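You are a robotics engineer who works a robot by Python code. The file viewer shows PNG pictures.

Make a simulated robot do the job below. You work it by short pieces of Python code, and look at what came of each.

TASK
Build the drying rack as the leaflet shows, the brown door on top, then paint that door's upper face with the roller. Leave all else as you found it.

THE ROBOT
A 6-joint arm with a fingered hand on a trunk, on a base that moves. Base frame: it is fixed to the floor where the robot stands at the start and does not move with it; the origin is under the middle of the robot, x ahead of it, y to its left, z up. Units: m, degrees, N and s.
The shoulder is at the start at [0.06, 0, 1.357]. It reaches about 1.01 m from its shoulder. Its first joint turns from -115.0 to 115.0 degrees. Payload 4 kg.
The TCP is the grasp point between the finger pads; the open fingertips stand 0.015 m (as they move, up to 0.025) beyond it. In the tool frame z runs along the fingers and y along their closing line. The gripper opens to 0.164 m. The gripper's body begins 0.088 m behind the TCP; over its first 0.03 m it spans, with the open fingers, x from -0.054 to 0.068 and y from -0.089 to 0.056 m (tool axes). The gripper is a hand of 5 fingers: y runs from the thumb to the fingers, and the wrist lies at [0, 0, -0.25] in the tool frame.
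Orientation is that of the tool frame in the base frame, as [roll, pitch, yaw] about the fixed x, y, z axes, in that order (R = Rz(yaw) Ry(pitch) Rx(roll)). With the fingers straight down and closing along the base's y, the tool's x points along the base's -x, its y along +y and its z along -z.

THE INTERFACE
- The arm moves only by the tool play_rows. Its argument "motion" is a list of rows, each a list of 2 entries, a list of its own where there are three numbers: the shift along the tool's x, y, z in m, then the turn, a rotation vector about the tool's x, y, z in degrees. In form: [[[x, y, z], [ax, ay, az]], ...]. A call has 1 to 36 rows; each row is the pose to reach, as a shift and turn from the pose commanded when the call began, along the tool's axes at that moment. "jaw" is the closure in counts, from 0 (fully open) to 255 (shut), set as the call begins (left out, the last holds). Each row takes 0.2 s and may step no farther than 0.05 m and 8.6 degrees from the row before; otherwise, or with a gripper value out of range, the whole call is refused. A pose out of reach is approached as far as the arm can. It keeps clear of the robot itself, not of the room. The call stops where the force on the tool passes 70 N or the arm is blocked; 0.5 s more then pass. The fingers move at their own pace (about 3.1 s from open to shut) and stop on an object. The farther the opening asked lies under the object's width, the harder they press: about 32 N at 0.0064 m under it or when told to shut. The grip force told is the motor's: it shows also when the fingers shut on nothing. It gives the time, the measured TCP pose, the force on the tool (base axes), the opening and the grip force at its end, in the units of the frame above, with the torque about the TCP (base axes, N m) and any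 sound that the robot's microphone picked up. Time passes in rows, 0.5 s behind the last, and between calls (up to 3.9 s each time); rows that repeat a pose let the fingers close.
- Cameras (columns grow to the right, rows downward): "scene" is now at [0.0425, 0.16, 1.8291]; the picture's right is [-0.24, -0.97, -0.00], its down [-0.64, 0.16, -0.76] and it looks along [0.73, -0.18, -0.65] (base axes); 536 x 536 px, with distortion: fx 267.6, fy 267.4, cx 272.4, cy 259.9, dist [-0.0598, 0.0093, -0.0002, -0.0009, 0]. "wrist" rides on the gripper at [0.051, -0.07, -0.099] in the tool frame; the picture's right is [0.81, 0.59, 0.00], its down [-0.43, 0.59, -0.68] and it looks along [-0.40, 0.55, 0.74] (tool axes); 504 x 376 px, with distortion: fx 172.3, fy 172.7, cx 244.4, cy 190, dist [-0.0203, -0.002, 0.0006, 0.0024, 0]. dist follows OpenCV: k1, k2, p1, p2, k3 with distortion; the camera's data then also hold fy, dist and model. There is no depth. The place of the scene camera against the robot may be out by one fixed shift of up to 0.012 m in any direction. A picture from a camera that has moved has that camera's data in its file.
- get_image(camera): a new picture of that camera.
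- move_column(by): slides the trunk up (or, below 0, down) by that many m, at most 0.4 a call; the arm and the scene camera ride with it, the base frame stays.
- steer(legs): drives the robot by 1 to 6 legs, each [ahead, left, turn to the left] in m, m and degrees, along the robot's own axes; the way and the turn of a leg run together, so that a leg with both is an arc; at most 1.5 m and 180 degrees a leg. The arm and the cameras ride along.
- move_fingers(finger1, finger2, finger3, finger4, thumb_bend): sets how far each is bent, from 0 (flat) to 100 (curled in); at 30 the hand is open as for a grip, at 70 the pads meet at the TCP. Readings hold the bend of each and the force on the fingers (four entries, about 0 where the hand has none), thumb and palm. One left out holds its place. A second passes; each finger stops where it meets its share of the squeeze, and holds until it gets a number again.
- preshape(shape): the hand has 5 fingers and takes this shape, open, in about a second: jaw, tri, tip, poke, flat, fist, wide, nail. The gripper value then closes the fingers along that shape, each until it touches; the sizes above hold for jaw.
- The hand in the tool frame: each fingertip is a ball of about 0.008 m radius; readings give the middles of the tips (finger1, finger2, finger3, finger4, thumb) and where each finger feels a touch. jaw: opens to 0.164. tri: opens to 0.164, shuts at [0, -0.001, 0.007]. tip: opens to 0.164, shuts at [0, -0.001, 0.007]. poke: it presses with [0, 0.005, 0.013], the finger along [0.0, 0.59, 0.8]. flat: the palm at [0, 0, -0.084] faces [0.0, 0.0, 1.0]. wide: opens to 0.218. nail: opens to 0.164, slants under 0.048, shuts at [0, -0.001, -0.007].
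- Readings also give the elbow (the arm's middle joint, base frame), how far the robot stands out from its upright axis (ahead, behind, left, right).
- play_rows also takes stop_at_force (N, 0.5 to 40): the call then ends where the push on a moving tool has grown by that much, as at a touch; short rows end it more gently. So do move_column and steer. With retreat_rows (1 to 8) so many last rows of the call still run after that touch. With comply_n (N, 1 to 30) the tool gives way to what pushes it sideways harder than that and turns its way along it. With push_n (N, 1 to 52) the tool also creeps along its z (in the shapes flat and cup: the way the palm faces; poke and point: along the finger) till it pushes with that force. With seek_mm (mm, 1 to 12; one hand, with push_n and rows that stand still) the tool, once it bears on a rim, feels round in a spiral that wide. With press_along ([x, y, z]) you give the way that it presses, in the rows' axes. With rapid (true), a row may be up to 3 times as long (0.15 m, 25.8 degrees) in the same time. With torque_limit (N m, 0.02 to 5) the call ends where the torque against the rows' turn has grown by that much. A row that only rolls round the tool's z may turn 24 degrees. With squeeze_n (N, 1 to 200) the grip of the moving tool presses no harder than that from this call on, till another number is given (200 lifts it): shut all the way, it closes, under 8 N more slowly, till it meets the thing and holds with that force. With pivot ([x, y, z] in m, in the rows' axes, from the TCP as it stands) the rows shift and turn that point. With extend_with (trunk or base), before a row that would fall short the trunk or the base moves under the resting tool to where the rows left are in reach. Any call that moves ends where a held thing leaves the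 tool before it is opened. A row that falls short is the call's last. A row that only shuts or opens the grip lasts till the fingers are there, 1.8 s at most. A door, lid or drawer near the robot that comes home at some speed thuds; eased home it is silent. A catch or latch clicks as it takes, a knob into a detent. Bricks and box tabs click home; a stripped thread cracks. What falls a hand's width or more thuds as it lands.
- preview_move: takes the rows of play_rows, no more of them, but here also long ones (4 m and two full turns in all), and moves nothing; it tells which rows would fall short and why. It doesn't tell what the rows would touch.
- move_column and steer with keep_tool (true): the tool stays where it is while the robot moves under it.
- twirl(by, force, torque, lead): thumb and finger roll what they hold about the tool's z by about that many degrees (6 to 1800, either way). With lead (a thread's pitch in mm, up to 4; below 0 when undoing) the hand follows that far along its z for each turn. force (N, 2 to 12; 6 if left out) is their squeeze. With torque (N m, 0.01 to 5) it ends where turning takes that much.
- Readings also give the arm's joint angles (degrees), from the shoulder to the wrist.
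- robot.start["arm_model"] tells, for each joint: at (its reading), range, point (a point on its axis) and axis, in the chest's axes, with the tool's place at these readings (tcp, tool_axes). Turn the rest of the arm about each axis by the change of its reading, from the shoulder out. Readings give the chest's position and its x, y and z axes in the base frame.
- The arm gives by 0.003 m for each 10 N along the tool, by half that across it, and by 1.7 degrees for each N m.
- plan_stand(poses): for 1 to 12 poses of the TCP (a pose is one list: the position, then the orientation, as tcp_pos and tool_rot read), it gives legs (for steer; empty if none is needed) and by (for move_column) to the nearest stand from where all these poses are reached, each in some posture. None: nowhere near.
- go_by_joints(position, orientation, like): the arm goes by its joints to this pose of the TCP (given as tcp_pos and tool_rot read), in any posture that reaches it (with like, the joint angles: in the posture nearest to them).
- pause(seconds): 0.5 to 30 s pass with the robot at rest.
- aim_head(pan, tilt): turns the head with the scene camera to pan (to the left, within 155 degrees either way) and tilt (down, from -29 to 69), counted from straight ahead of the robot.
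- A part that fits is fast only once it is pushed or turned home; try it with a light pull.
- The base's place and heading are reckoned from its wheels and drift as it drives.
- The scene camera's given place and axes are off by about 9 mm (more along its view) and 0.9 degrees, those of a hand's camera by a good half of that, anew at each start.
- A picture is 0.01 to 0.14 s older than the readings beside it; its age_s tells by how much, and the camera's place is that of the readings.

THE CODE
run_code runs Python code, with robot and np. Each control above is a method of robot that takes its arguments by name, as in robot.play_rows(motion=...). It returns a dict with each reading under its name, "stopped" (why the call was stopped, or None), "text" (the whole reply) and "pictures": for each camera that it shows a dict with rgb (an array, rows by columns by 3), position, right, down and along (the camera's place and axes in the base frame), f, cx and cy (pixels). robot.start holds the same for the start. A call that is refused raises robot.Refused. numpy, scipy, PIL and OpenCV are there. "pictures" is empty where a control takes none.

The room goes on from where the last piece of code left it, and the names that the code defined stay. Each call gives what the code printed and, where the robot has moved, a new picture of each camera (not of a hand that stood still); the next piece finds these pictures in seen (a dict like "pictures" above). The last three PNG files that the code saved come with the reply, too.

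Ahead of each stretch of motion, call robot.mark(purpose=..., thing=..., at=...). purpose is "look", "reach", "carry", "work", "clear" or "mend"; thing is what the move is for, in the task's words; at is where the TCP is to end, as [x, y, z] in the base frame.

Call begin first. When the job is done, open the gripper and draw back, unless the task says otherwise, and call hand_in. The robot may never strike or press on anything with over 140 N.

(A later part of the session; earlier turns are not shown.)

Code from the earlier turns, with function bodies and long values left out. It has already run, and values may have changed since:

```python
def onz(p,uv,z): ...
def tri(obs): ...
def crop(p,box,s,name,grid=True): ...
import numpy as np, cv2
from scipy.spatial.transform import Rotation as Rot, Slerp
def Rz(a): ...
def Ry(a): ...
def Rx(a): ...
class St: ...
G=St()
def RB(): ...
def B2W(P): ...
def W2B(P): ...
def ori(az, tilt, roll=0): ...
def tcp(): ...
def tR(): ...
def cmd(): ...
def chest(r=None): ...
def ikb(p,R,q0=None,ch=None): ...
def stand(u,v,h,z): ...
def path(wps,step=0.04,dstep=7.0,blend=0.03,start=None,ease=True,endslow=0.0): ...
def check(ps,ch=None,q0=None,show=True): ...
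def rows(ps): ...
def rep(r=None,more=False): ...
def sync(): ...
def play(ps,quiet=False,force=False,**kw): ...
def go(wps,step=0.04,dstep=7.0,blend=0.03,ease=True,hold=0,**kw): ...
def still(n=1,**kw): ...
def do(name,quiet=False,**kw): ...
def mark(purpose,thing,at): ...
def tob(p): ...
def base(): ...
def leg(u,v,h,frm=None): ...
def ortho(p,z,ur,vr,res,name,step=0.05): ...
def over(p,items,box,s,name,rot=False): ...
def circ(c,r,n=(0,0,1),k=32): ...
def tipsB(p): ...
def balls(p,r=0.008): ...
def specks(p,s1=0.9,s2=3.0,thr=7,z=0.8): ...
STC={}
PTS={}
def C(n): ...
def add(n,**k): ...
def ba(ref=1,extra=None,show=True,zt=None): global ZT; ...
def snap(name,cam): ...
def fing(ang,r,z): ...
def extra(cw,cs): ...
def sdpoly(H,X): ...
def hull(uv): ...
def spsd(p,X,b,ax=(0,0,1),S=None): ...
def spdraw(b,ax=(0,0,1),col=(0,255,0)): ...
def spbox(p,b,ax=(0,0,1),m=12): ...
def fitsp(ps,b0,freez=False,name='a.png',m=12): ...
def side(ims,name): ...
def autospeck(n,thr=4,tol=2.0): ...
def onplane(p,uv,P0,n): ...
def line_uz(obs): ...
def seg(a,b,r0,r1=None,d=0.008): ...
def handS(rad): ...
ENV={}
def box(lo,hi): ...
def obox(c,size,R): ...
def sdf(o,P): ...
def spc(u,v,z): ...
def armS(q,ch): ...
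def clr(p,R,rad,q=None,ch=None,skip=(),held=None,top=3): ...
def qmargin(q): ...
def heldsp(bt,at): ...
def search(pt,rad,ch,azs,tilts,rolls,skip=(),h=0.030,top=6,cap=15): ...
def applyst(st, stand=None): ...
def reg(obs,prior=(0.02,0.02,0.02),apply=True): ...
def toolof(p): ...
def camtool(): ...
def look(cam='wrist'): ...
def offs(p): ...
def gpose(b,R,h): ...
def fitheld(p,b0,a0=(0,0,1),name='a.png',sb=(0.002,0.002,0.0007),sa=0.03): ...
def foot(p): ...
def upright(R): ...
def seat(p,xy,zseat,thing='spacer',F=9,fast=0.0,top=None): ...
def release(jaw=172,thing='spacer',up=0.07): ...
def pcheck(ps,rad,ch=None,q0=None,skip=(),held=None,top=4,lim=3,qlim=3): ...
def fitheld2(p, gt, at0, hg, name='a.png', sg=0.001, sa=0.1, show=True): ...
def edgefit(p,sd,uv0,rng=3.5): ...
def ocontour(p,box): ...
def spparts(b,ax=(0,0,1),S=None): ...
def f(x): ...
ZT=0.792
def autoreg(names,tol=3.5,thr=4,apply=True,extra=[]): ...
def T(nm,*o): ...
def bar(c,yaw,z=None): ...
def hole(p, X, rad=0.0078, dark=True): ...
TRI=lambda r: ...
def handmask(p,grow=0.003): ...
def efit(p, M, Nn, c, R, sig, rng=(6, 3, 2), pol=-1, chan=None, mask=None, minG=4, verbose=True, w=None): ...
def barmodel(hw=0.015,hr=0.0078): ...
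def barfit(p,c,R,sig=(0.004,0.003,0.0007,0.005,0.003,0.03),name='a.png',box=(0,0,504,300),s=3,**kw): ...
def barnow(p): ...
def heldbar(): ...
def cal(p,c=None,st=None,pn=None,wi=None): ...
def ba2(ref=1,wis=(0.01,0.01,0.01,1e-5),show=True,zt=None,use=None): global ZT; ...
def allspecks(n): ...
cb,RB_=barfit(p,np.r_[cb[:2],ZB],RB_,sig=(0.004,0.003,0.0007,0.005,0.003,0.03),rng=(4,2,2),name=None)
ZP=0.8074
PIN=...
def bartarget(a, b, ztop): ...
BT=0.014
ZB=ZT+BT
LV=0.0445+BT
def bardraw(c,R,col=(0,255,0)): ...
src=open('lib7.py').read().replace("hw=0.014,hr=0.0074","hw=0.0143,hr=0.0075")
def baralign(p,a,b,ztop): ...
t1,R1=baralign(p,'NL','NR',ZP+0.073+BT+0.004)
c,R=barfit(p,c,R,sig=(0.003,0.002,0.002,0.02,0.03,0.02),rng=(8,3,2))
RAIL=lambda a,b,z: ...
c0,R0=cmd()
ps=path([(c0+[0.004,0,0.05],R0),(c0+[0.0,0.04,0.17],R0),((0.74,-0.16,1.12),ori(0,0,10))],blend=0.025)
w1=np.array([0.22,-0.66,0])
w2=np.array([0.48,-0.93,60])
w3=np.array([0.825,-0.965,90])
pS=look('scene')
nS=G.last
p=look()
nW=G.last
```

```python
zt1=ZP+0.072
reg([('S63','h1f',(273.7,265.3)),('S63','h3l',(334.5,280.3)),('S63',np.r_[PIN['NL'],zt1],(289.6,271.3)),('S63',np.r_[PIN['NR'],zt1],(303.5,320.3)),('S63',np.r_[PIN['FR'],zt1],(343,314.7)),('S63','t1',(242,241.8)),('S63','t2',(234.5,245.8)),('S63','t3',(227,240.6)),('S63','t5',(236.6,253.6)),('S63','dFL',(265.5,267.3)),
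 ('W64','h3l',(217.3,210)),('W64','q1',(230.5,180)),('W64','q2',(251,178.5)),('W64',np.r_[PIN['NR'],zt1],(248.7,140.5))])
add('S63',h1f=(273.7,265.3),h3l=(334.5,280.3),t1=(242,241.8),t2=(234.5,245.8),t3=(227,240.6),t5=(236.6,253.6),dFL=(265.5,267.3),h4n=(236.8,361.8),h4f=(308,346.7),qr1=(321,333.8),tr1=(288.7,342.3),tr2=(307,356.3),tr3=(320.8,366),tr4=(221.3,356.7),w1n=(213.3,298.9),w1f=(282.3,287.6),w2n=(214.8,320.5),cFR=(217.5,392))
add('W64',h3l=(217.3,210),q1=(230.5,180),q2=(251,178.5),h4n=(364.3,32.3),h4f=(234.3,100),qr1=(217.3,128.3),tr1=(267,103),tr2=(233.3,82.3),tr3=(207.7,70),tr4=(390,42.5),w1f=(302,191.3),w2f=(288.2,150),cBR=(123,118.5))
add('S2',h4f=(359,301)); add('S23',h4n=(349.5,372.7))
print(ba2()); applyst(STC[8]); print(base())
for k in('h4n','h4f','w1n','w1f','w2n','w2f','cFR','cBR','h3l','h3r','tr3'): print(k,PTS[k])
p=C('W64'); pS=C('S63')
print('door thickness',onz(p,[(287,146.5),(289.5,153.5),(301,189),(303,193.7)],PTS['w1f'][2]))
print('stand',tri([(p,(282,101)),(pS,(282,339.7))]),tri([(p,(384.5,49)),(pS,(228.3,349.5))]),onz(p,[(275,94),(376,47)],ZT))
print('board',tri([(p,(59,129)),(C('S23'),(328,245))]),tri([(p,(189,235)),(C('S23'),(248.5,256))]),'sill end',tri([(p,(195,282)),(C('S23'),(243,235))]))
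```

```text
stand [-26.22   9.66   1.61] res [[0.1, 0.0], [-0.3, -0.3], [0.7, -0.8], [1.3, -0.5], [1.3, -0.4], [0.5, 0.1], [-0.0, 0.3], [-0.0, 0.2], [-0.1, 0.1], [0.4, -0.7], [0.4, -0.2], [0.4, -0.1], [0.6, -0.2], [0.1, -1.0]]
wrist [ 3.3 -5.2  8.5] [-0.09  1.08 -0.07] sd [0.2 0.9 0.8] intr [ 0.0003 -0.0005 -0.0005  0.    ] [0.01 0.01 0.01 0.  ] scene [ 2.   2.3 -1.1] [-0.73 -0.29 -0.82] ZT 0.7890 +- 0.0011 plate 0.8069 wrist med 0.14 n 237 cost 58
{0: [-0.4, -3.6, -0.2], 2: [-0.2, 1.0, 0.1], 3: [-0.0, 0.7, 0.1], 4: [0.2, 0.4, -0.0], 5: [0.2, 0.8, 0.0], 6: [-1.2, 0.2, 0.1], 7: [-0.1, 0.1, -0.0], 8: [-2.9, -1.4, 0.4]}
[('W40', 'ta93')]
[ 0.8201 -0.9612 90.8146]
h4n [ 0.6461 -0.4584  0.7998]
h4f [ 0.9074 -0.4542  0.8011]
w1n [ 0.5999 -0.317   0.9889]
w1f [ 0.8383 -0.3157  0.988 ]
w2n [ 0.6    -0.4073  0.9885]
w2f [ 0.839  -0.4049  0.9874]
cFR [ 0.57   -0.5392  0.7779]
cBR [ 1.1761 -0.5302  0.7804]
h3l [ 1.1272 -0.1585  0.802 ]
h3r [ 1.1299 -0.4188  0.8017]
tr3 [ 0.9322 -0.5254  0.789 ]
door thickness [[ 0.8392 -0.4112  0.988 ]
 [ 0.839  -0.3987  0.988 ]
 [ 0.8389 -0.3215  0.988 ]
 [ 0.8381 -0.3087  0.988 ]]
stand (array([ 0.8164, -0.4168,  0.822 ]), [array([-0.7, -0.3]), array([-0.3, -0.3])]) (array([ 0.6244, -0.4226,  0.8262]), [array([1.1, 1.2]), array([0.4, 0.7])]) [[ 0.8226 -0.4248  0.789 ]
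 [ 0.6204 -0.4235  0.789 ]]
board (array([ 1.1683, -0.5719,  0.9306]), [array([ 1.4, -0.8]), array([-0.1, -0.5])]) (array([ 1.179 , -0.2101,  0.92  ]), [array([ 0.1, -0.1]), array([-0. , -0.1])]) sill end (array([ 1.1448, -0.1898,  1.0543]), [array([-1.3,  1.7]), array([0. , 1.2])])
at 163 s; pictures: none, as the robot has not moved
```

```python
rep(more=True)
ZT=0.789; ZP=0.807; ZB=ZT+BT
ENV.update(table=box((0.565,-0.535,0.775),(1.172,0.645,ZT)),board=box((1.163,-0.58,0.92),(1.3,-0.2,1.35)),door1=box((0.599,-0.322,ZT),(0.839,-0.3095,0.989)),door2=box((0.599,-0.412,ZT),(0.839,-0.399,0.989)),
  stand1=box((0.62,-0.335,ZT),(0.82,-0.297,0.824)),stand2=box((0.62,-0.425,ZT),(0.82,-0.387,0.824)),b4=bar((0.777,-0.4563),0.9),sill=box((1.113,-0.19,1.05),(1.3,1.5,1.085)),G=spc(0.83,-0.362,ZT),H=spc(0.75,-0.362,ZT))
tips=np.array(G.r['fingertips']); rad=np.hypot(tips[:,0],tips[:,1]); hp=np.array([1.1299,-0.4188,ZB+0.003]); res=[]
for fi in(0,3):
  for yaw_ in range(-60,200,10):
    for az in range(-180,0,15):
      for t in(15,19,23):
        R=ori(az,t,yaw_-az); W=tips@R.T; low=np.delete(W[:,2],fi).min()-W[fi,2]
        if low<0.006: continue
        c=clr(hp-W[fi],R,rad,skip=('b3','table'),top=4); c=[x for x in c if not(x[2]=='tip%d'%fi and x[1]=='plate')]
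        res.append((min(c[0][0],14)-0.2*t-0.03*abs(yaw_-10),fi,yaw_,az,t,round(low,4),c[:3]))
res.sort(reverse=True)
for r in res[:6]: print(r)
```

```text
t 163.2 tcp [ 0.8856 -0.47    1.12  ] d [-1.   0.1  0.4] F [-0.7 -0.   0.1] T [ 0.02 -0.    0.01] w 0.045 gf 0.1 ff [0.1, 0.0, 0.0, 0.0, 0.0, 0.1] stop None
    bend: [0.0, 59.0, 59.0, 0.0, 59.0]
    fingertips: [[0.1123, -0.0357, -0.0106], [0.0181, 0.0245, 0.0077], [-0.0177, 0.025, 0.0054], [-0.1106, -0.0365, -0.0086], [0.0004, -0.0297, 0.0071]]
    joint angles: [9.6, 6.2, 0.0, 116.2, 0.0, 57.4, -19.2]
    robot x, y, heading: [0.9273, -0.8544, 96.0]
    chest position: [0.9269, -0.8579, 1.2076]
    stops so far: 1
(6.8, 3, 150, -120, 15, np.float64(0.0105), [(14.9, 'FR1', 'prox2'), (25.0, 'plate', 'mid2'), (31.9, 'board', 'wrist')])
(6.8, 3, 150, -135, 15, np.float64(0.013), [(16.0, 'FR1', 'prox2'), (18.0, 'board', 'wrist'), (28.3, 'plate', 'mid2')])
(6.699999999999999, 0, -60, -120, 19, np.float64(0.0158), [(12.6, 'FR1', 'cam'), (15.4, 'board', 'wrist'), (35.4, 'wall', 'wrist')])
(6.5, 3, 160, -105, 15, np.float64(0.009), [(23.5, 'board', 'cam'), (27.2, 'FR1', 'prox2'), (37.7, 'plate', 'mid2')])
(6.5, 3, 160, -120, 15, np.float64(0.0129), [(16.2, 'board', 'cam'), (27.5, 'FR1', 'prox2'), (36.2, 'wall', 'cam')])
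(5.800000000000001, 0, -60, -135, 15, np.float64(0.0099), [(10.9, 'board', 'wrist'), (14.3, 'FR1', 'cam'), (30.9, 'wall', 'wrist')])
at 163 s; pictures: none, as the robot has not moved
```

```python
Rk=ori(-120,15,270); t4=np.array([-0.1115,-0.0362,-0.0095]); pk=hp-Rk@t4
ps=path([(pk+[-0.03,-0.03,0.10],Rk),(pk+[0,0,0.022],Rk)],step=0.035); pcheck(ps,rad)
mark('reach','rail',pk); play(ps); rep(more=True)
p=look(); h,d=hole(p,(1.1299,-0.4188,ZB)); print(h,d)
tp,R=toolof(p); over(p,bardraw(np.array([1.1285,-0.2887,ZB]),Rz(90.6))+[(circ(tp+R@np.array(G.r['fingertips'][3]),0.008,tp+R@np.array(G.r['fingertips'][3])-p['position']),(255,0,0))],(0,100,300,330),4,'a.png')
```

```text
n 12 maxerr 0.0 qmin [ 11.   7.   0. 100.   0.  46. -89.] qmax [ 30.  48.   0. 117.   4.  57. -23.] end [ 30.  48.   0. 100.   0.  46. -89.] dq 10
  clear [(20.5, 'b3', 'tip3', 11), (24.4, 'FR1', 'prox2', 11), (32.2, 'board', 'wrist', 11), (32.9, 'table', 'tip3', 11)]
t 166.6 tcp [ 1.0439 -0.495   0.8474] d [ 0.4  1.1 -0.3] F [-0.1  0.2  0.1] T [ 0.04 -0.   -0.02] w 0.045 gf 0.1 ff [0.1, 0.0, 0.0, 0.0, 0.0, 0.0] stop None
    joints allow a turn about the tool's z of: [260.0, -80.0]
    stops so far: 1
t 166.6 tcp [ 1.0439 -0.495   0.8474] d [ 0.4  1.1 -0.3] F [-0.1  0.2  0.1] T [ 0.04 -0.   -0.02] w 0.045 gf 0.1 ff [0.1, 0.0, 0.0, 0.0, 0.0, 0.0] stop None
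    bend: [0.0, 59.0, 59.0, 0.0, 59.0]
    fingertips: [[0.1123, -0.0357, -0.0106], [0.0181, 0.0245, 0.0077], [-0.0177, 0.025, 0.0054], [-0.1106, -0.0365, -0.0086], [0.0004, -0.0297, 0.0071]]
    joint angles: [29.8, 47.8, 0.0, 101.0, 0.7, 45.9, -89.4]
    joints allow a turn about the tool's z of: [260.0, -80.0]
    robot x, y, heading: [0.9273, -0.8544, 96.0]
    chest position: [0.9275, -0.8572, 1.2084]
    stops so far: 1
[ 1.1324 -0.4175  0.803 ] 0.019398935018240682
at 167 s; pictures: scene, wrist, a.png
```

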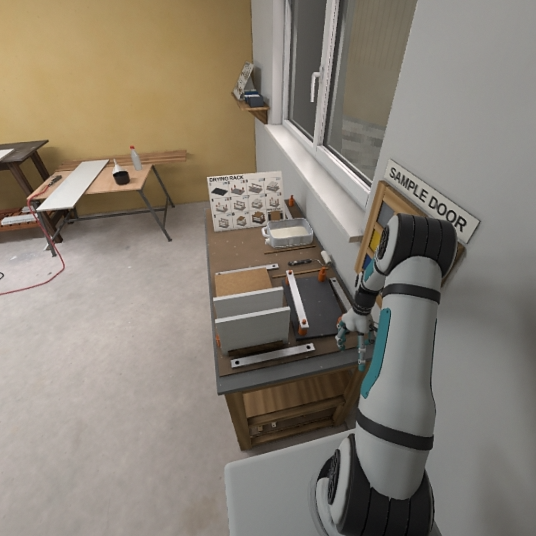

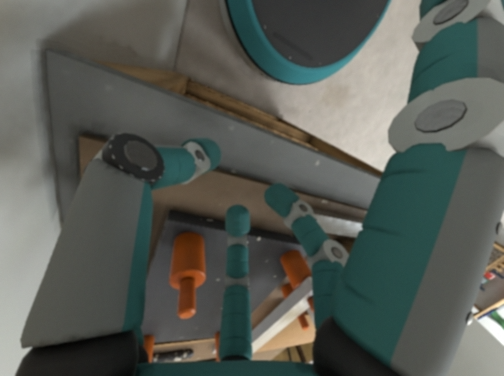

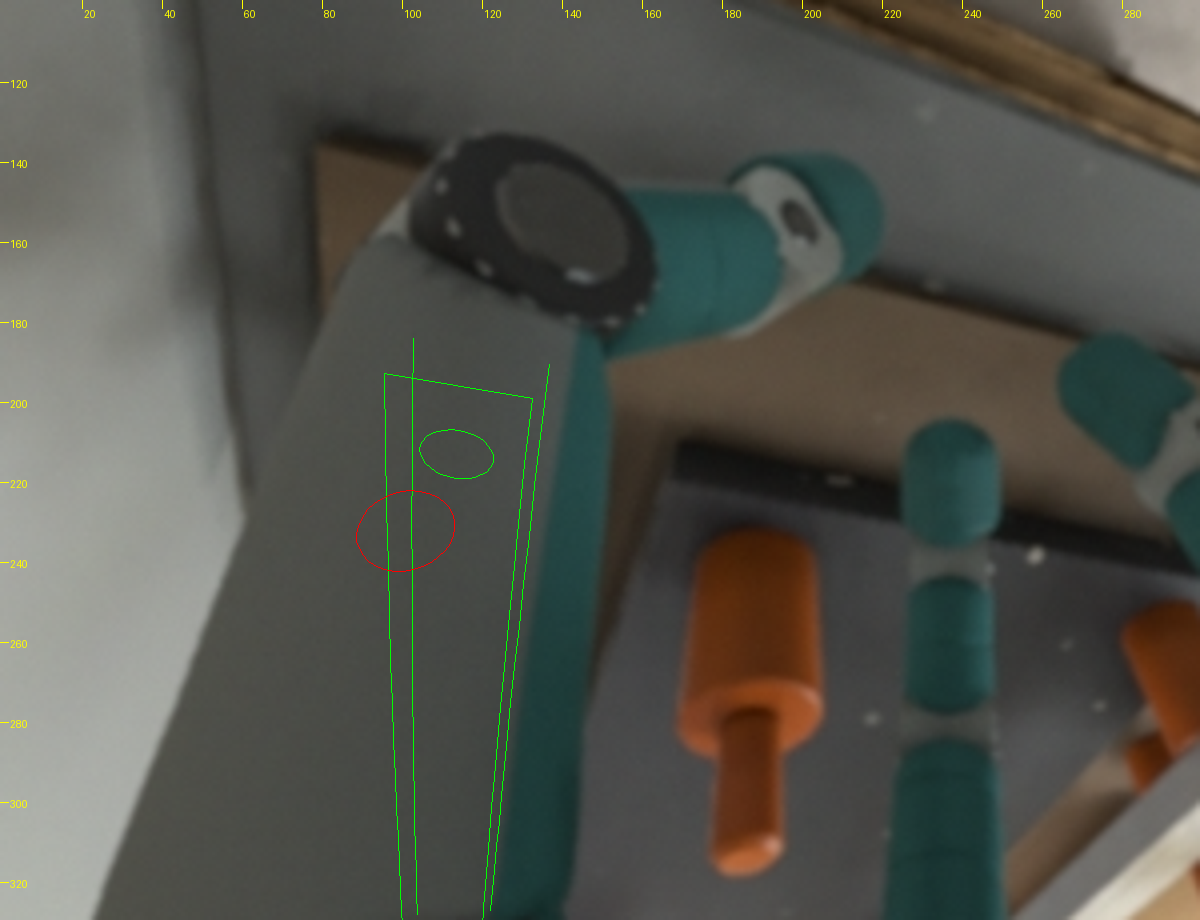

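```python
bf=fitsp([p],np.r_[PIN['FR'],ZP],name=None,m=6); o=offs(p); print(o)
go([(pk+o+[0,0,-0.005],Rk)],step=0.004,ease=False,stop_at_force=1.5); rep(more=True)
p=look(); tp,R=toolof(p); print('tip',tp+R@np.array(G.r['fingertips'][3]),hp)
```

```text
spacer [ 1.055  -0.3961  0.807 ] rms 0.49 n 272
[-0.001  -0.0012  0.0006]
t 168.8 tcp [ 1.0421 -0.4948  0.8243] d [-0.4  2.5  3. ] F [0.  0.1 1.7] T [ 0.13 -0.09  0.04] w 0.045 gf 0.0 ff [0.1, 0.0, 0.1, 1.3, 0.0, 0.0] stop stopped in row 7: the force on the tool changed by as much as was asked; the commanded pose now lies on the row's line, as far along as the tool got
    touch: [-, -, -, [-0.1148, -0.0409, -0.0087], -]
    joints allow a turn about the tool's z of: [260.0, -80.0]
    stops so far: 1
    stopped in row 7: the force on the tool changed by as much as was asked; the commanded pose now lies on the row's line, as far along as the tool got
t 168.8 tcp [ 1.0421 -0.4948  0.8243] d [0. 0. 0.] F [0.  0.1 1.7] T [ 0.13 -0.09  0.04] w 0.045 gf 0.0 ff [0.1, 0.0, 0.1, 1.3, 0.0, 0.0] stop stopped in row 7: the force on the tool changed by as much as was asked; the commanded pose now lies on the row's line, as far along as the tool got
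    bend: [0.0, 59.0, 59.0, 0.0, 59.0]
    fingertips: [[0.1123, -0.0357, -0.0106], [0.0181, 0.0245, 0.0077], [-0.0177, 0.025, 0.0054], [-0.1129, -0.0374, -0.0126], [0.0004, -0.0297, 0.0071]]
    touch: [-, -, -, [-0.1148, -0.0409, -0.0087], -]
    joint angles: [29.5, 50.6, 0.0, 100.3, 0.7, 43.6, -89.3]
    joints allow a turn about the tool's z of: [260.0, -80.0]
    robot x, y, heading: [0.9274, -0.8544, 96.0]
    chest position: [0.9275, -0.8571, 1.2084]
    stops so far: 1
    stopped in row 7: the force on the tool changed by as much as was asked; the commanded pose now lies on the row's line, as far along as the tool got
tip [ 1.1309 -0.417   0.8077] [ 1.1299 -0.4188  0.806 ]
at 169 s; pictures: scene, wrist
```

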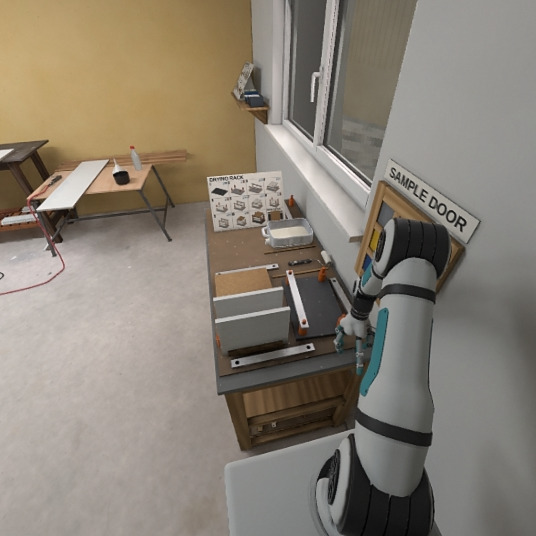

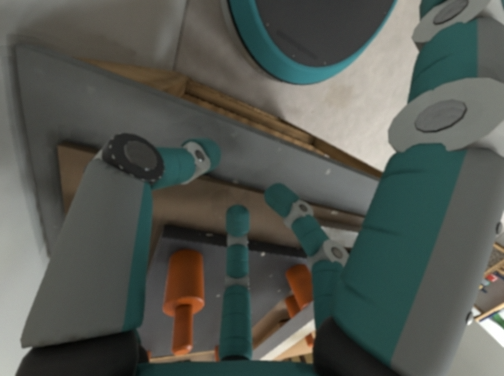

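```python
H=np.array([[1.130,-0.418],[1.118,-0.47],[1.09,-0.53],[1.058,-0.588]])
pts=np.concatenate([np.linspace(H[i],H[i+1],40) for i in range(3)]); tail=H[0]+[-0.002,0.19]; mind=1
for x in pts:
    d=tail-x; d/=np.linalg.norm(d); tail=x+0.19*d; k=np.array([1.077,-0.427])-x; mind=min(mind,abs(d[0]*k[1]-d[1]*k[0])-0.014)
print('centre',x+0.13*d,'end',x+0.28*d,'angle',np.degrees(np.arctan2(d[1],d[0])),'gap to plate corner',mind)
c0,R0=cmd()
ps=path([(c0+np.r_[h-H[0],z],R0) for h,z in zip(H[1:],(-0.001,-0.0005,-0.0005))],step=0.012,blend=0.02); pcheck(ps,rad,skip=('b3','table'),lim=0)
mark('work','rail',ps[-1][0]); play(ps)
p=look(); pS=look('scene'); crop(pS,(280,250,420,400),7,'a.png')
```

```text
centre [ 1.0913 -0.4623] end [ 1.1298 -0.3174] angle 75.13727919804073 gap to plate corner 0.008932819011098646
n 18 maxerr 0.0 qmin [ 30.  39.   0. 100.  -1.  23. -91.] qmax [ 33.  51.   0. 133.   1.  43. -89.] end [ 33.  39.   0. 133.  -1.  23. -91.] dq 2
  clear [(18.3, 'FR1', 'prox2', 0), (26.3, 'plate', 'mid2', 0), (34.3, 'board', 'wrist', 0), (42.1, 'wall', 'tip3', 0)]
t 172.9 tcp [ 0.9708 -0.6659  0.8241] d [ 0.7 -1.2  0.3] F [0.3 0.6 0.4] T [ 0.01 -0.05  0.03] w 0.045 gf 0.1 ff [0.1, 0.0, 0.0, 0.4, 0.0, 0.1] stop None
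    touch: [-, -, -, [-0.113, -0.0392, -0.0081], -]
    joints allow a turn about the tool's z of: [260.0, -80.0]
    stops so far: 1
at 173 s; pictures: scene, wrist, a.png
```

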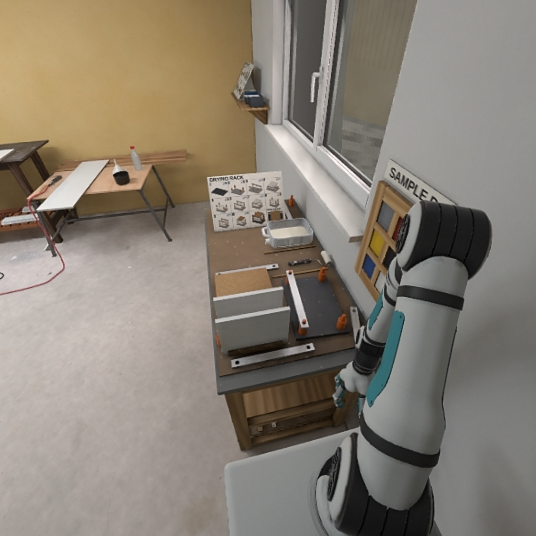

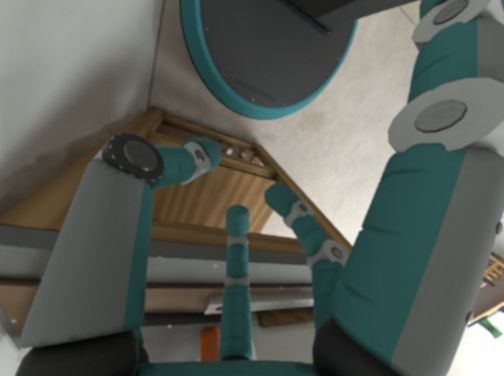

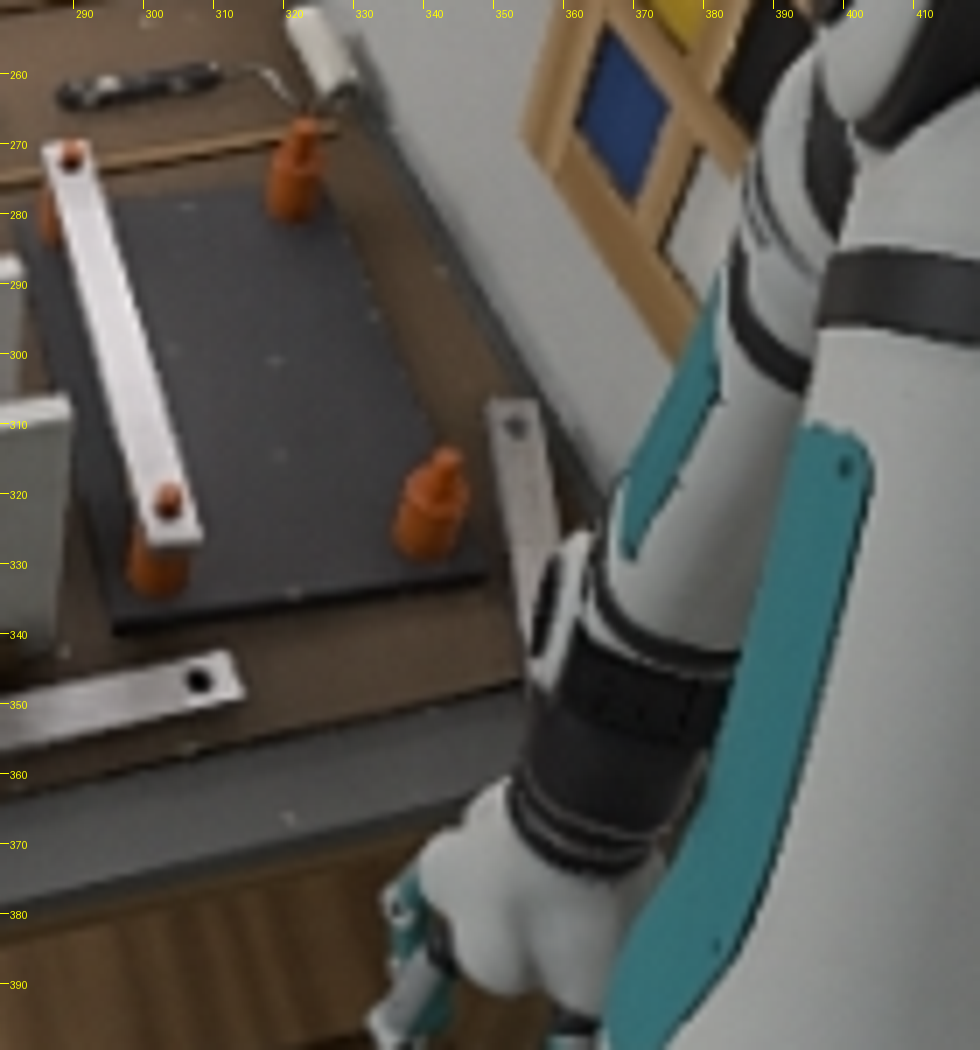

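```python
hl,d=hole(pS,(1.125,-0.337,ZB)); tp,R=toolof(p); hr=tp+R@np.array(G.r['fingertips'][3]); print(hl,d,hr,np.linalg.norm((hl-hr)[:2]))
print('sheet edge',onz(pS,[(290,360.8),(350,347.8)],ZT),onz(C('W65'),[(79,136),(260,175)],ZT))
print('FR',fitsp([pS],np.r_[PIN['FR'],ZP],name=None,m=4),'FL',fitsp([pS],np.r_[PIN['FL'],ZP],name=None,m=4),'NR',fitsp([C('W65')],np.r_[PIN['NR'],ZP],name=None,m=4))
d3=(hl-hr)*[1,1,0]; d3/=np.linalg.norm(d3); c3=hl-d3*0.13; y3=np.degrees(np.arctan2(d3[1],d3[0])); print(c3,y3)
ENV['FR1']=spc(1.0545,-0.398,ZP); ENV['plate']=obox((0.988,-0.264,ZP-0.009),(0.2,0.31,0.018),Rz(-4.0))
for off in(0,0.01,0.02,0.03):
    for t in(0,3):
        R=ori(y3-90,t,180); q=c3-d3*off+R[:,1]*0.002; q[2]=ZT+0.016
        print(off,t,clr(q,R,rad,skip=('b3','table'),top=4))
```

```text
[ 1.1127 -0.3334  0.803 ] 0.021875428007087392 [ 1.063  -0.5849  0.8081] 0.2563812642691028
sheet edge [[ 0.8277 -0.4891  0.789 ]
 [ 1.0579 -0.4881  0.789 ]] [[ 1.161  -0.4793  0.789 ]
 [ 1.0023 -0.4902  0.789 ]]
spacer [ 1.0506 -0.4017  0.807 ] rms 0.15 n 53
spacer [ 1.0671 -0.1419  0.807 ] rms 0.24 n 51
spacer [ 0.9043 -0.3864  0.807 ] rms 0.49 n 97
FR [ 1.0506 -0.4017  0.807 ] FL [ 1.0671 -0.1419  0.807 ] NR [ 0.9043 -0.3864  0.807 ]
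[ 1.0875 -0.4609  0.803 ] 78.8225096045187
0 0 [(-7.3, 'FR1', 'prox2'), (-5.3, 'board', 'cam'), (-3.7, 'plate', 'tip2'), (12.5, 'wall', 'cam')]
0 3 [(-6.5, 'FR1', 'prox2'), (-4.4, 'plate', 'tip2'), (-1.4, 'board', 'cam'), (18.1, 'wall', 'cam')]
0.01 0 [(-3.6, 'board', 'cam'), (2.4, 'FR1', 'prox2'), (5.7, 'plate', 'tip2'), (14.5, 'wall', 'cam')]
0.01 3 [(0.5, 'board', 'cam'), (2.9, 'FR1', 'prox2'), (4.7, 'plate', 'mid2'), (20.1, 'wall', 'cam')]
0.02 0 [(-1.8, 'board', 'cam'), (12.3, 'FR1', 'prox2'), (14.0, 'plate', 'mid2'), (16.4, 'wall', 'cam')]
0.02 3 [(2.4, 'board', 'cam'), (12.7, 'FR1', 'prox2'), (13.0, 'plate', 'mid2'), (22.0, 'wall', 'cam')]
0.03 0 [(-0.0, 'board', 'cam'), (18.4, 'wall', 'cam'), (22.2, 'FR1', 'prox2'), (23.0, 'plate', 'mid2')]
0.03 3 [(4.3, 'board', 'cam'), (22.2, 'plate', 'mid2'), (22.5, 'FR1', 'prox2'), (24.0, 'wall', 'cam')]
at 173 s; pictures: none, as the robot has not moved
```

```python
def addspecks(n,tol=0.005):
    k=[]
    for uv,P,kind in allspecks(n):
        near=[(np.linalg.norm(PTS[a]-P),a) for a in PTS if a[0]==kind and a not in('q7','t15')]
        d,a=min(near)
        if d<tol: add(n,**{a:uv}); k.append((a,((P-PTS[a])[:2]*1e3).round(1).tolist()))
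    return k
print(addspecks('W65',0.007),addspecks('W66',0.007))
Rb=ori(y3-90,0,0); q=c3-d3*0.018-Rb[:,1]*0.0095; q[2]=ZT+0.016
print(clr(q,Rb,0.048,skip=('b3','table'),top=4))
c0,R0=cmd(); mark('clear','rail',c0+[0,0,0.04]); go([(c0+[0,0,0.04],R0)],step=0.02,quiet=True)
do('preshape',shape='jaw',quiet=True)
ps=path([((1.0,-0.60,0.93),ori(80,0,0)),(q+[-0.03,-0.03,0.11],ori(10,0,0)),(q+[-0.005,-0.005,0.085],Rb)],dstep=8); pcheck(ps,0.07)
mark('reach','rail',q); play(ps,jaw=132); rep(more=True)
p=look(); nW=G.last; print(addspecks(nW,0.007))
c,R=barfit(p,c3,Rz(y3),sig=(0.005,0.005,0.001,0.005,0.003,0.06),rng=(9,4,2))
```

```text
[] []
[(-11.7, 'FR1', 'prox0'), (-10.4, 'plate', 'tip0'), (33.1, 'wall', 'prox1'), (33.3, 'board', 'wrist')]
n 23 maxerr 0.0 qmin [ 30.  19.   0. 111.   0.  25. -90.] qmax [ 34.  38.   0. 137.   5.  32.  71.] end [ 31.  38.   0. 111.   0.  32.  71.] dq 10
  clear [(-3.0, 'FR1', 'tip0', 22), (14.7, 'board', 'mid1', 22), (34.4, 'wall', 'mid1', 22), (68.5, 'plate', 'tip0', 22)]
Traceback (most recent call last):
  File "code82", line 14, in <module>
    ps=path([((1.0,-0.60,0.93),ori(80,0,0)),(q+[-0.03,-0.03,0.11],ori(10,0,0)),(q+[-0.005,-0.005,0.085],Rb)],dstep=8); pcheck(ps,0.07)
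                                                                                                                       ~~~~~~^^^^^^^^^
  File "code44", line 10, in pcheck
    assert o[0][0]>=lim and E.max()<2 and min(qmargin(q) for q in Q)>=qlim,'path not clear'
           ^^^^^^^^^^^^^^^^^^^^^^^^^^^^^^^^^^^^^^^^^^^^^^^^^^^^^^^^^^^^^^^
AssertionError: path not clear
at 176 s; pictures: scene, wrist
```

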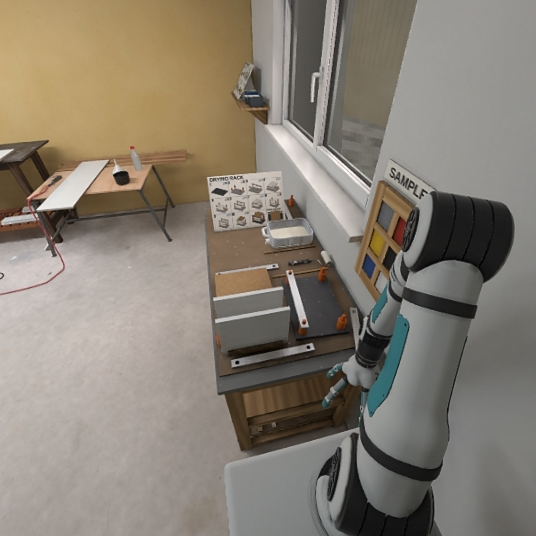

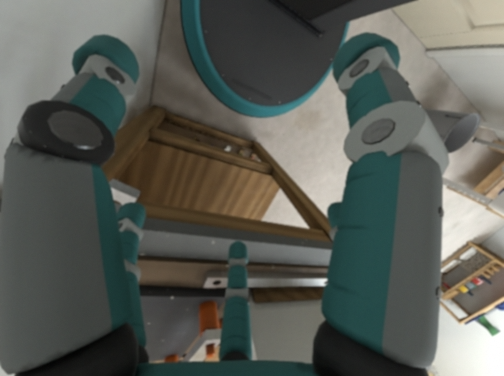

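```python
for off in(0.035,0.04,0.045):
    q=c3-d3*off-Rb[:,1]*0.0095; q[2]=ZT+0.016; print(off,clr(q,Rb,0.048,skip=('b3','table'),top=3))
q=c3-d3*0.043-Rb[:,1]*0.0095; q[2]=ZT+0.016
ps=path([((1.0,-0.62,0.90),ori(80,0,0)),(q+[-0.03,-0.05,0.09],ori(10,0,0)),(q+[-0.003,-0.01,0.06],Rb)],dstep=8); pcheck(ps[:8],0.09); pcheck(ps,0.05)
mark('reach','rail',q); play(ps,jaw=132); rep(more=True)
p=look(); nW=G.last; print(addspecks(nW,0.007))
c,R=barfit(p,c3,Rz(y3),sig=(0.005,0.005,0.001,0.005,0.003,0.06),rng=(9,4,2))
```

```text
0.035 [(-0.5, 'FR1', 'prox0'), (2.1, 'plate', 'tip0'), (36.4, 'wall', 'prox1')]
0.04 [(3.9, 'FR1', 'prox0'), (6.9, 'plate', 'tip0'), (37.4, 'wall', 'prox1')]
0.045 [(8.5, 'FR1', 'prox0'), (11.1, 'plate', 'mid0'), (38.3, 'wall', 'prox1')]
n 8 maxerr 0.0 qmin [ 33.  24.   0. 136.   0.  21. -90.] qmax [ 35.  31.   0. 138.   5.  28. -44.] end [ 34.  24.   0. 138.   4.  21. -44.] dq 8
  clear [(60.9, 'table', 'tip2', 1), (87.8, 'wall', 'tip3', 7), (95.2, 'board', 'mid3', 5), (102.8, 'b4', 'tip2', 2)]
n 23 maxerr 0.0 qmin [ 33.  23.   0. 115.   0.  19. -90.] qmax [ 35.  39.   0. 139.   5.  28.  69.] end [ 33.  39.   0. 115.   0.  26.  69.] dq 10
  clear [(21.5, 'board', 'prox1', 22), (32.4, 'FR1', 'mid0', 22), (40.7, 'wall', 'prox1', 22), (52.8, 'plate', 'tip0', 22)]
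t 180.8 tcp [ 1.0663 -0.5123  0.8638] d [-0.6 -1.1 -1.2] F [-0.9 -0.1  0.1] T [-0.01  0.   -0.01] w 0.0797 gf 0.0 ff [0.0, 0.0, 0.0, 0.1, 0.0, 0.0] stop None
    joints allow a turn about the tool's z of: [100.0, -240.0]
    stops so far: 1
t 180.8 tcp [ 1.0663 -0.5123  0.8638] d [-0.6 -1.1 -1.2] F [-0.9 -0.1  0.1] T [-0.01  0.   -0.01] w 0.0797 gf 0.0 ff [0.0, 0.0, 0.0, 0.1, 0.0, 0.0] stop None
    bend: [51.0, 51.0, 51.0, 51.0, 50.0]
    fingertips: [[0.0456, -0.0156, 0.0059], [0.0281, 0.0382, 0.0057], [-0.0271, 0.0385, 0.0069], [-0.0449, -0.0139, 0.0064], [-0.0001, -0.0477, 0.0064]]
    joint angles: [32.9, 38.2, 0.0, 115.4, -0.1, 26.4, 68.9]
    joints allow a turn about the tool's z of: [100.0, -240.0]
    robot x, y, heading: [0.9273, -0.8544, 96.0]
    chest position: [0.9283, -0.8561, 1.2086]
    stops so far: 1
[]
efit n 67 rms 1.14 shift [ 1.1 -3.4 -2.4] turn [ 0.07 -0.04 -1.94]
rail [ 1.091  -0.4605  0.8006] yaw 76.88 slope 0.001 roll 0.001 in tool [0.0564 0.0145 0.0648]
at 181 s; pictures: scene, wrist, a.png
```

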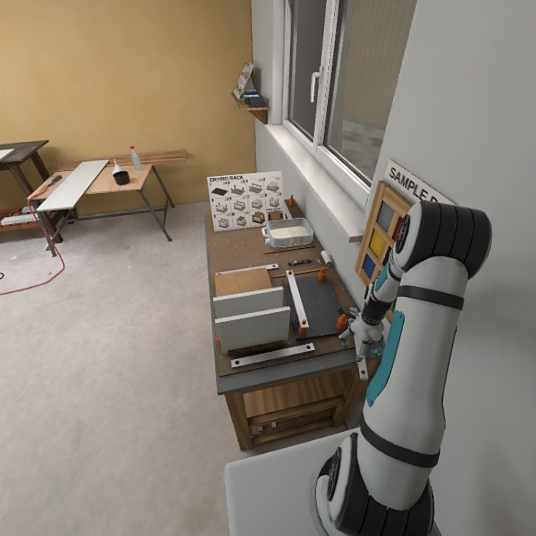

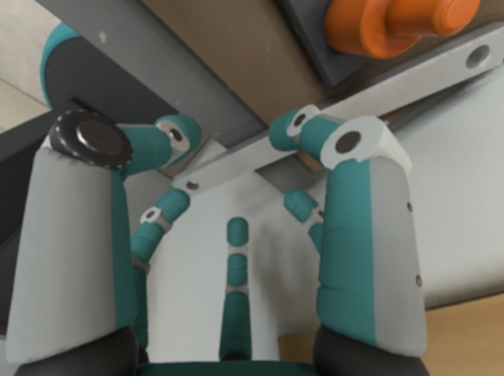

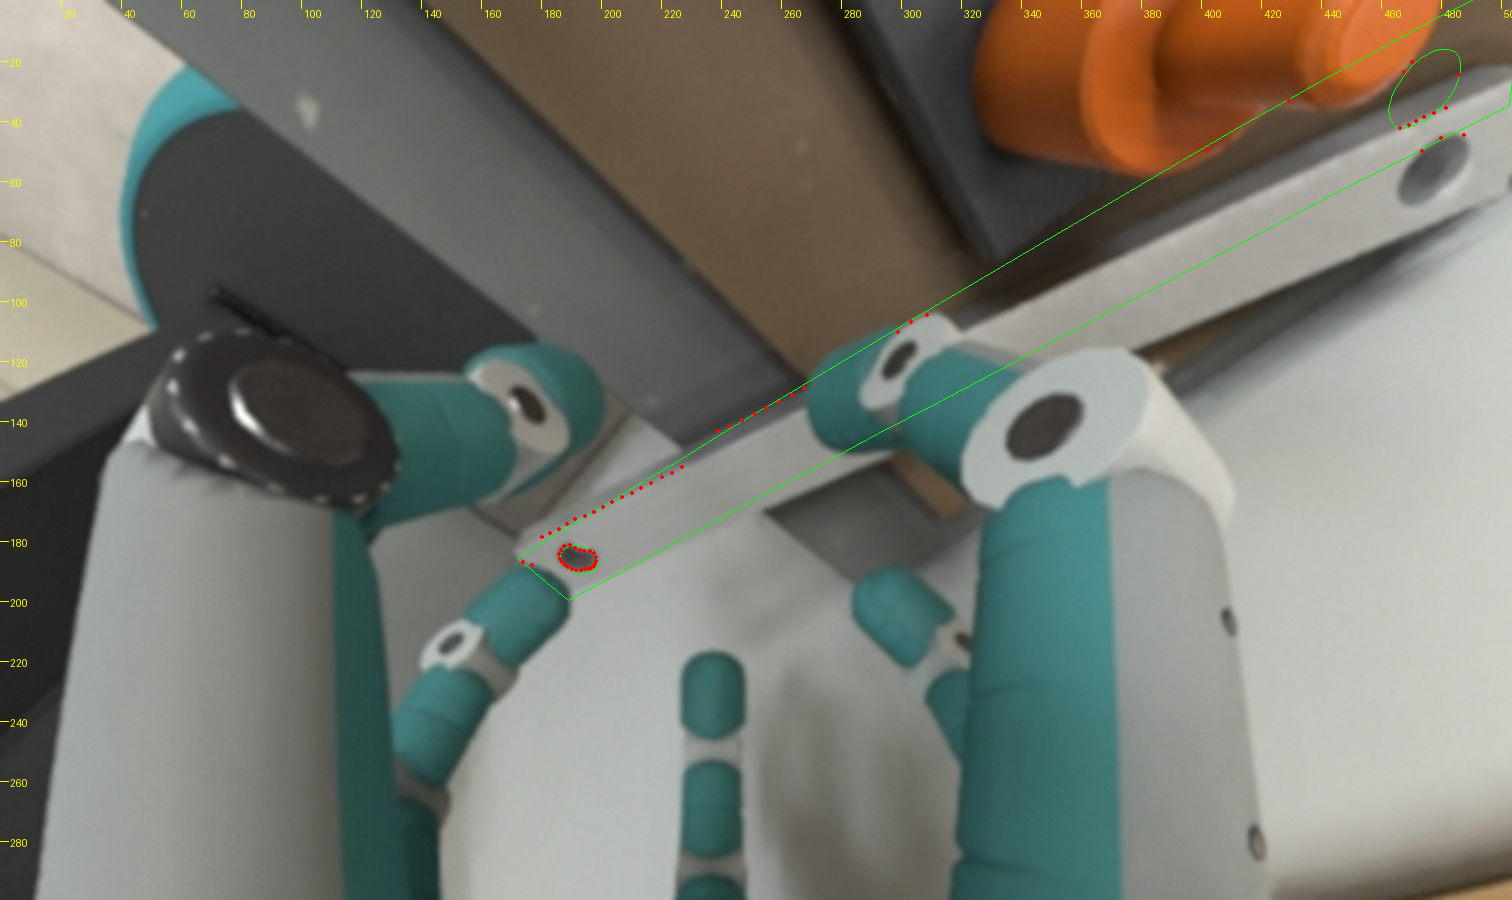

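```python
hh=onz(p,[(477.3,56.3),(192,185.3)],ZB); print(hh,np.linalg.norm(hh[0]-hh[1]))
d3=(hh[0]-hh[1]); d3/=np.linalg.norm(d3); y3=np.degrees(np.arctan2(d3[1],d3[0]))
c3,R3=barfit(p,hh.mean(0),Rz(y3),sig=(0.005,0.005,0.002,0.005,0.01,0.06),rng=(3,2,2),name=None)
d3=R3[:,0]*[1,1,0]; y3=np.degrees(np.arctan2(d3[1],d3[0]))
bf=fitsp([p],np.r_[1.0545,-0.398,ZP],name=None,m=10); print(onz(p,[(333,86)],ZP),offs(p))
ENV['FR1']=spc(*bf); Rb=ori(y3-90,0,0)
for off in(0.025,0.03,0.035,0.04):
    q=c3-d3*off-Rb[:,1]*0.0095; q[2]=ZT+0.016; print(off,clr(q,Rb,0.048,skip=('b3','table'),top=3))
```

```text
[[ 1.1399 -0.336   0.803 ]
 [ 1.0595 -0.5842  0.803 ]] 0.26094527081897106
efit n 137 rms 0.48 shift [0.3 0.1 0.5] turn [ 0.14  0.17 -0.15]
rail [ 1.0997 -0.4597  0.8035] yaw 71.91 slope -0.003 roll 0.003 in tool [0.0587 0.0228 0.0619]
spacer [ 1.054  -0.3966  0.807 ] rms 0.73 n 272
[[ 1.0808 -0.4226  0.807 ]] [ 0.0007  0.0017 -0.0005]
0.025 [(-3.8, 'plate', 'tip0'), (4.1, 'FR1', 'prox0'), (21.9, 'wall', 'prox1')]
0.03 [(-4.2, 'plate', 'tip0'), (5.2, 'FR1', 'prox0'), (23.5, 'wall', 'prox1')]
0.035 [(-1.7, 'plate', 'tip0'), (7.0, 'FR1', 'prox0'), (25.0, 'wall', 'prox1')]
0.04 [(2.3, 'plate', 'tip0'), (9.3, 'FR1', 'prox0'), (26.6, 'wall', 'prox1')]
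at 181 s; pictures: none, as the robot has not moved
```

```python
o=offs(p); q=c3-d3*0.046-Rb[:,1]*0.0085; q[2]=ZT+0.0165; q+=o
ps=path([(q+[0,-0.003,0.035],Rb),(q+[0,0,0.018],Rb)],step=0.015); pcheck(ps+path([(q,Rb)],start=ps[-1],step=0.01),0.048,skip=('b3','table'))
play(ps,quiet=True); go([(q,Rb)],step=0.005,ease=False,stop_at_force=2.5)
p=look(); c,R=barfit(p,c3,R3,sig=(0.001,0.003,0.001,0.005,0.003,0.03),rng=(4,2,2),pol=0)
```

```text
n 10 maxerr 0.0 qmin [ 33.  39.   0. 109.   0.  23.  70.] qmax [ 33.  49.   0. 115.   0.  26.  76.] end [ 33.  49.   0. 109.   0.  23.  76.] dq 2
  clear [(6.5, 'plate', 'tip0', 9), (12.6, 'FR1', 'prox0', 9), (20.4, 'board', 'prox1', 1), (26.8, 'wall', 'prox1', 4)]
t 183.6 tcp [ 1.0779 -0.5004  0.806 ] d [-0.  -1.3  1. ] F [-1.2 -0.3  0.2] T [ 0.01 -0.04 -0.04] w 0.0797 gf 0.0 ff [0.0, 0.0, 0.0, 0.0, 0.0, 0.1] stop None
    joints allow a turn about the tool's z of: [90.0, -250.0]
    stops so far: 1
efit n 84 rms 0.31 shift [-0.7  0.3 -0.3] turn [ 0.1   0.02 -0.11]
rail [ 1.0991 -0.4603  0.8032] yaw 71.80 slope -0.003 roll 0.004 in tool [0.0459 0.0088 0.0019]
at 184 s; pictures: scene, wrist, a.png
```

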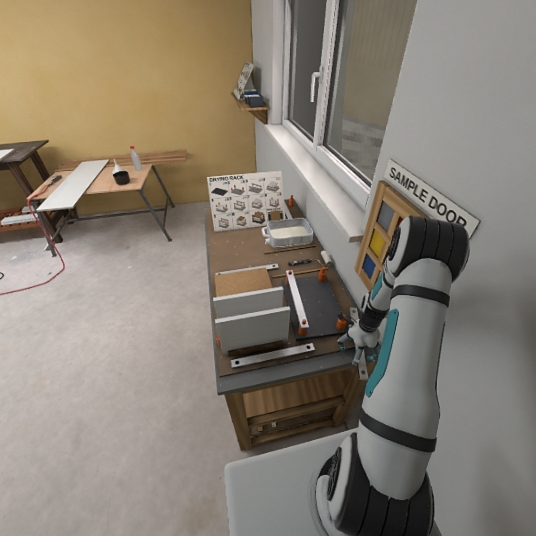

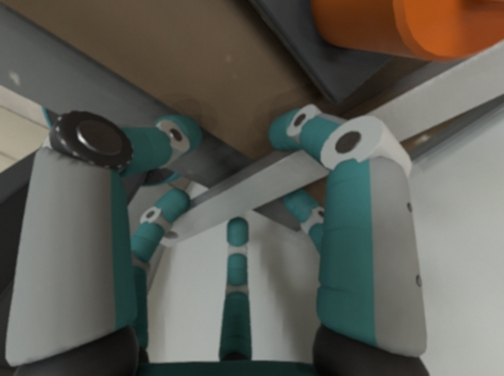

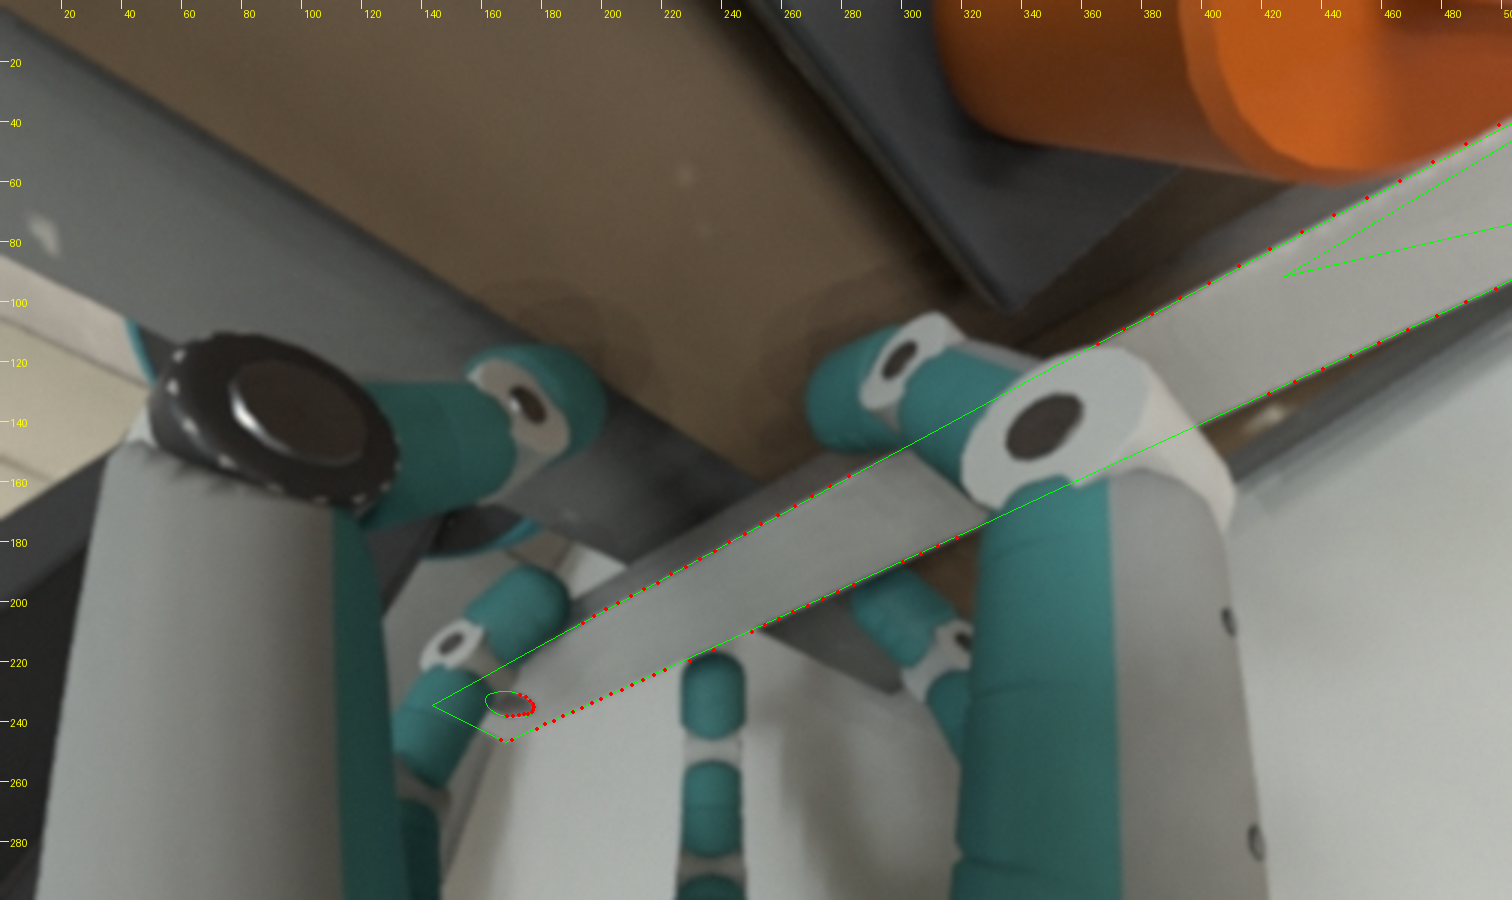

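```python
still(4,jaw=255,squeeze_n=18); rep(more=True)
p=look(); c,R=barfit(p,c,R,sig=(0.001,0.004,0.001,0.02,0.01,0.05),rng=(7,3,2),pol=0)
```

```text
t 187.5 tcp [ 1.0771 -0.4998  0.805 ] d [-0.9 -0.6  0. ] F [-0.2 -0.1  0.5] T [0.03 0.01 0.03] w 0.0123 gf 17.6 ff [30.1, 16.7, 16.3, 0.1, 0.0, 0.0] stop None
    mean force: [-0.36, 0.29, 0.7]
    touch: [[0.0059, -0.0018, 0.0092], [0.0169, 0.0296, 0.006], [-0.0162, 0.03, 0.007], -, -]
    joints allow a turn about the tool's z of: [90.0, -250.0]
    stops so far: 1
t 187.5 tcp [ 1.0771 -0.4998  0.805 ] d [-0.9 -0.6  0. ] F [-0.2 -0.1  0.5] T [0.03 0.01 0.03] w 0.0123 gf 17.6 ff [30.1, 16.7, 16.3, 0.1, 0.0, 0.0] stop None
    mean force: [-0.36, 0.29, 0.7]
    bend: [66.0, 57.0, 57.0, 68.0, 70.0]
    fingertips: [[0.009, -0.003, 0.0112], [0.0158, 0.0336, 0.0052], [-0.0158, 0.0329, 0.0051], [-0.0097, -0.0034, 0.0084], [-0.0004, -0.0034, 0.0051]]
    touch: [[0.0059, -0.0018, 0.0092], [0.0169, 0.0296, 0.006], [-0.0162, 0.03, 0.007], -, -]
    joint angles: [33.4, 48.2, 0.0, 109.2, 0.1, 22.9, 74.9]
    joints allow a turn about the tool's z of: [90.0, -250.0]
    robot x, y, heading: [0.9274, -0.8544, 96.0]
    chest position: [0.9275, -0.8562, 1.2079]
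    stops so far: 1
efit n 21 rms 0.17 shift [ 0.  -0.6  0. ] turn [0.03 0.01 0.6 ]
rail [ 1.0997 -0.4605  0.8032] yaw 72.40 slope -0.003 roll 0.005 in tool [0.0463 0.0068 0.0009]
at 188 s; pictures: scene, wrist, a.png
```

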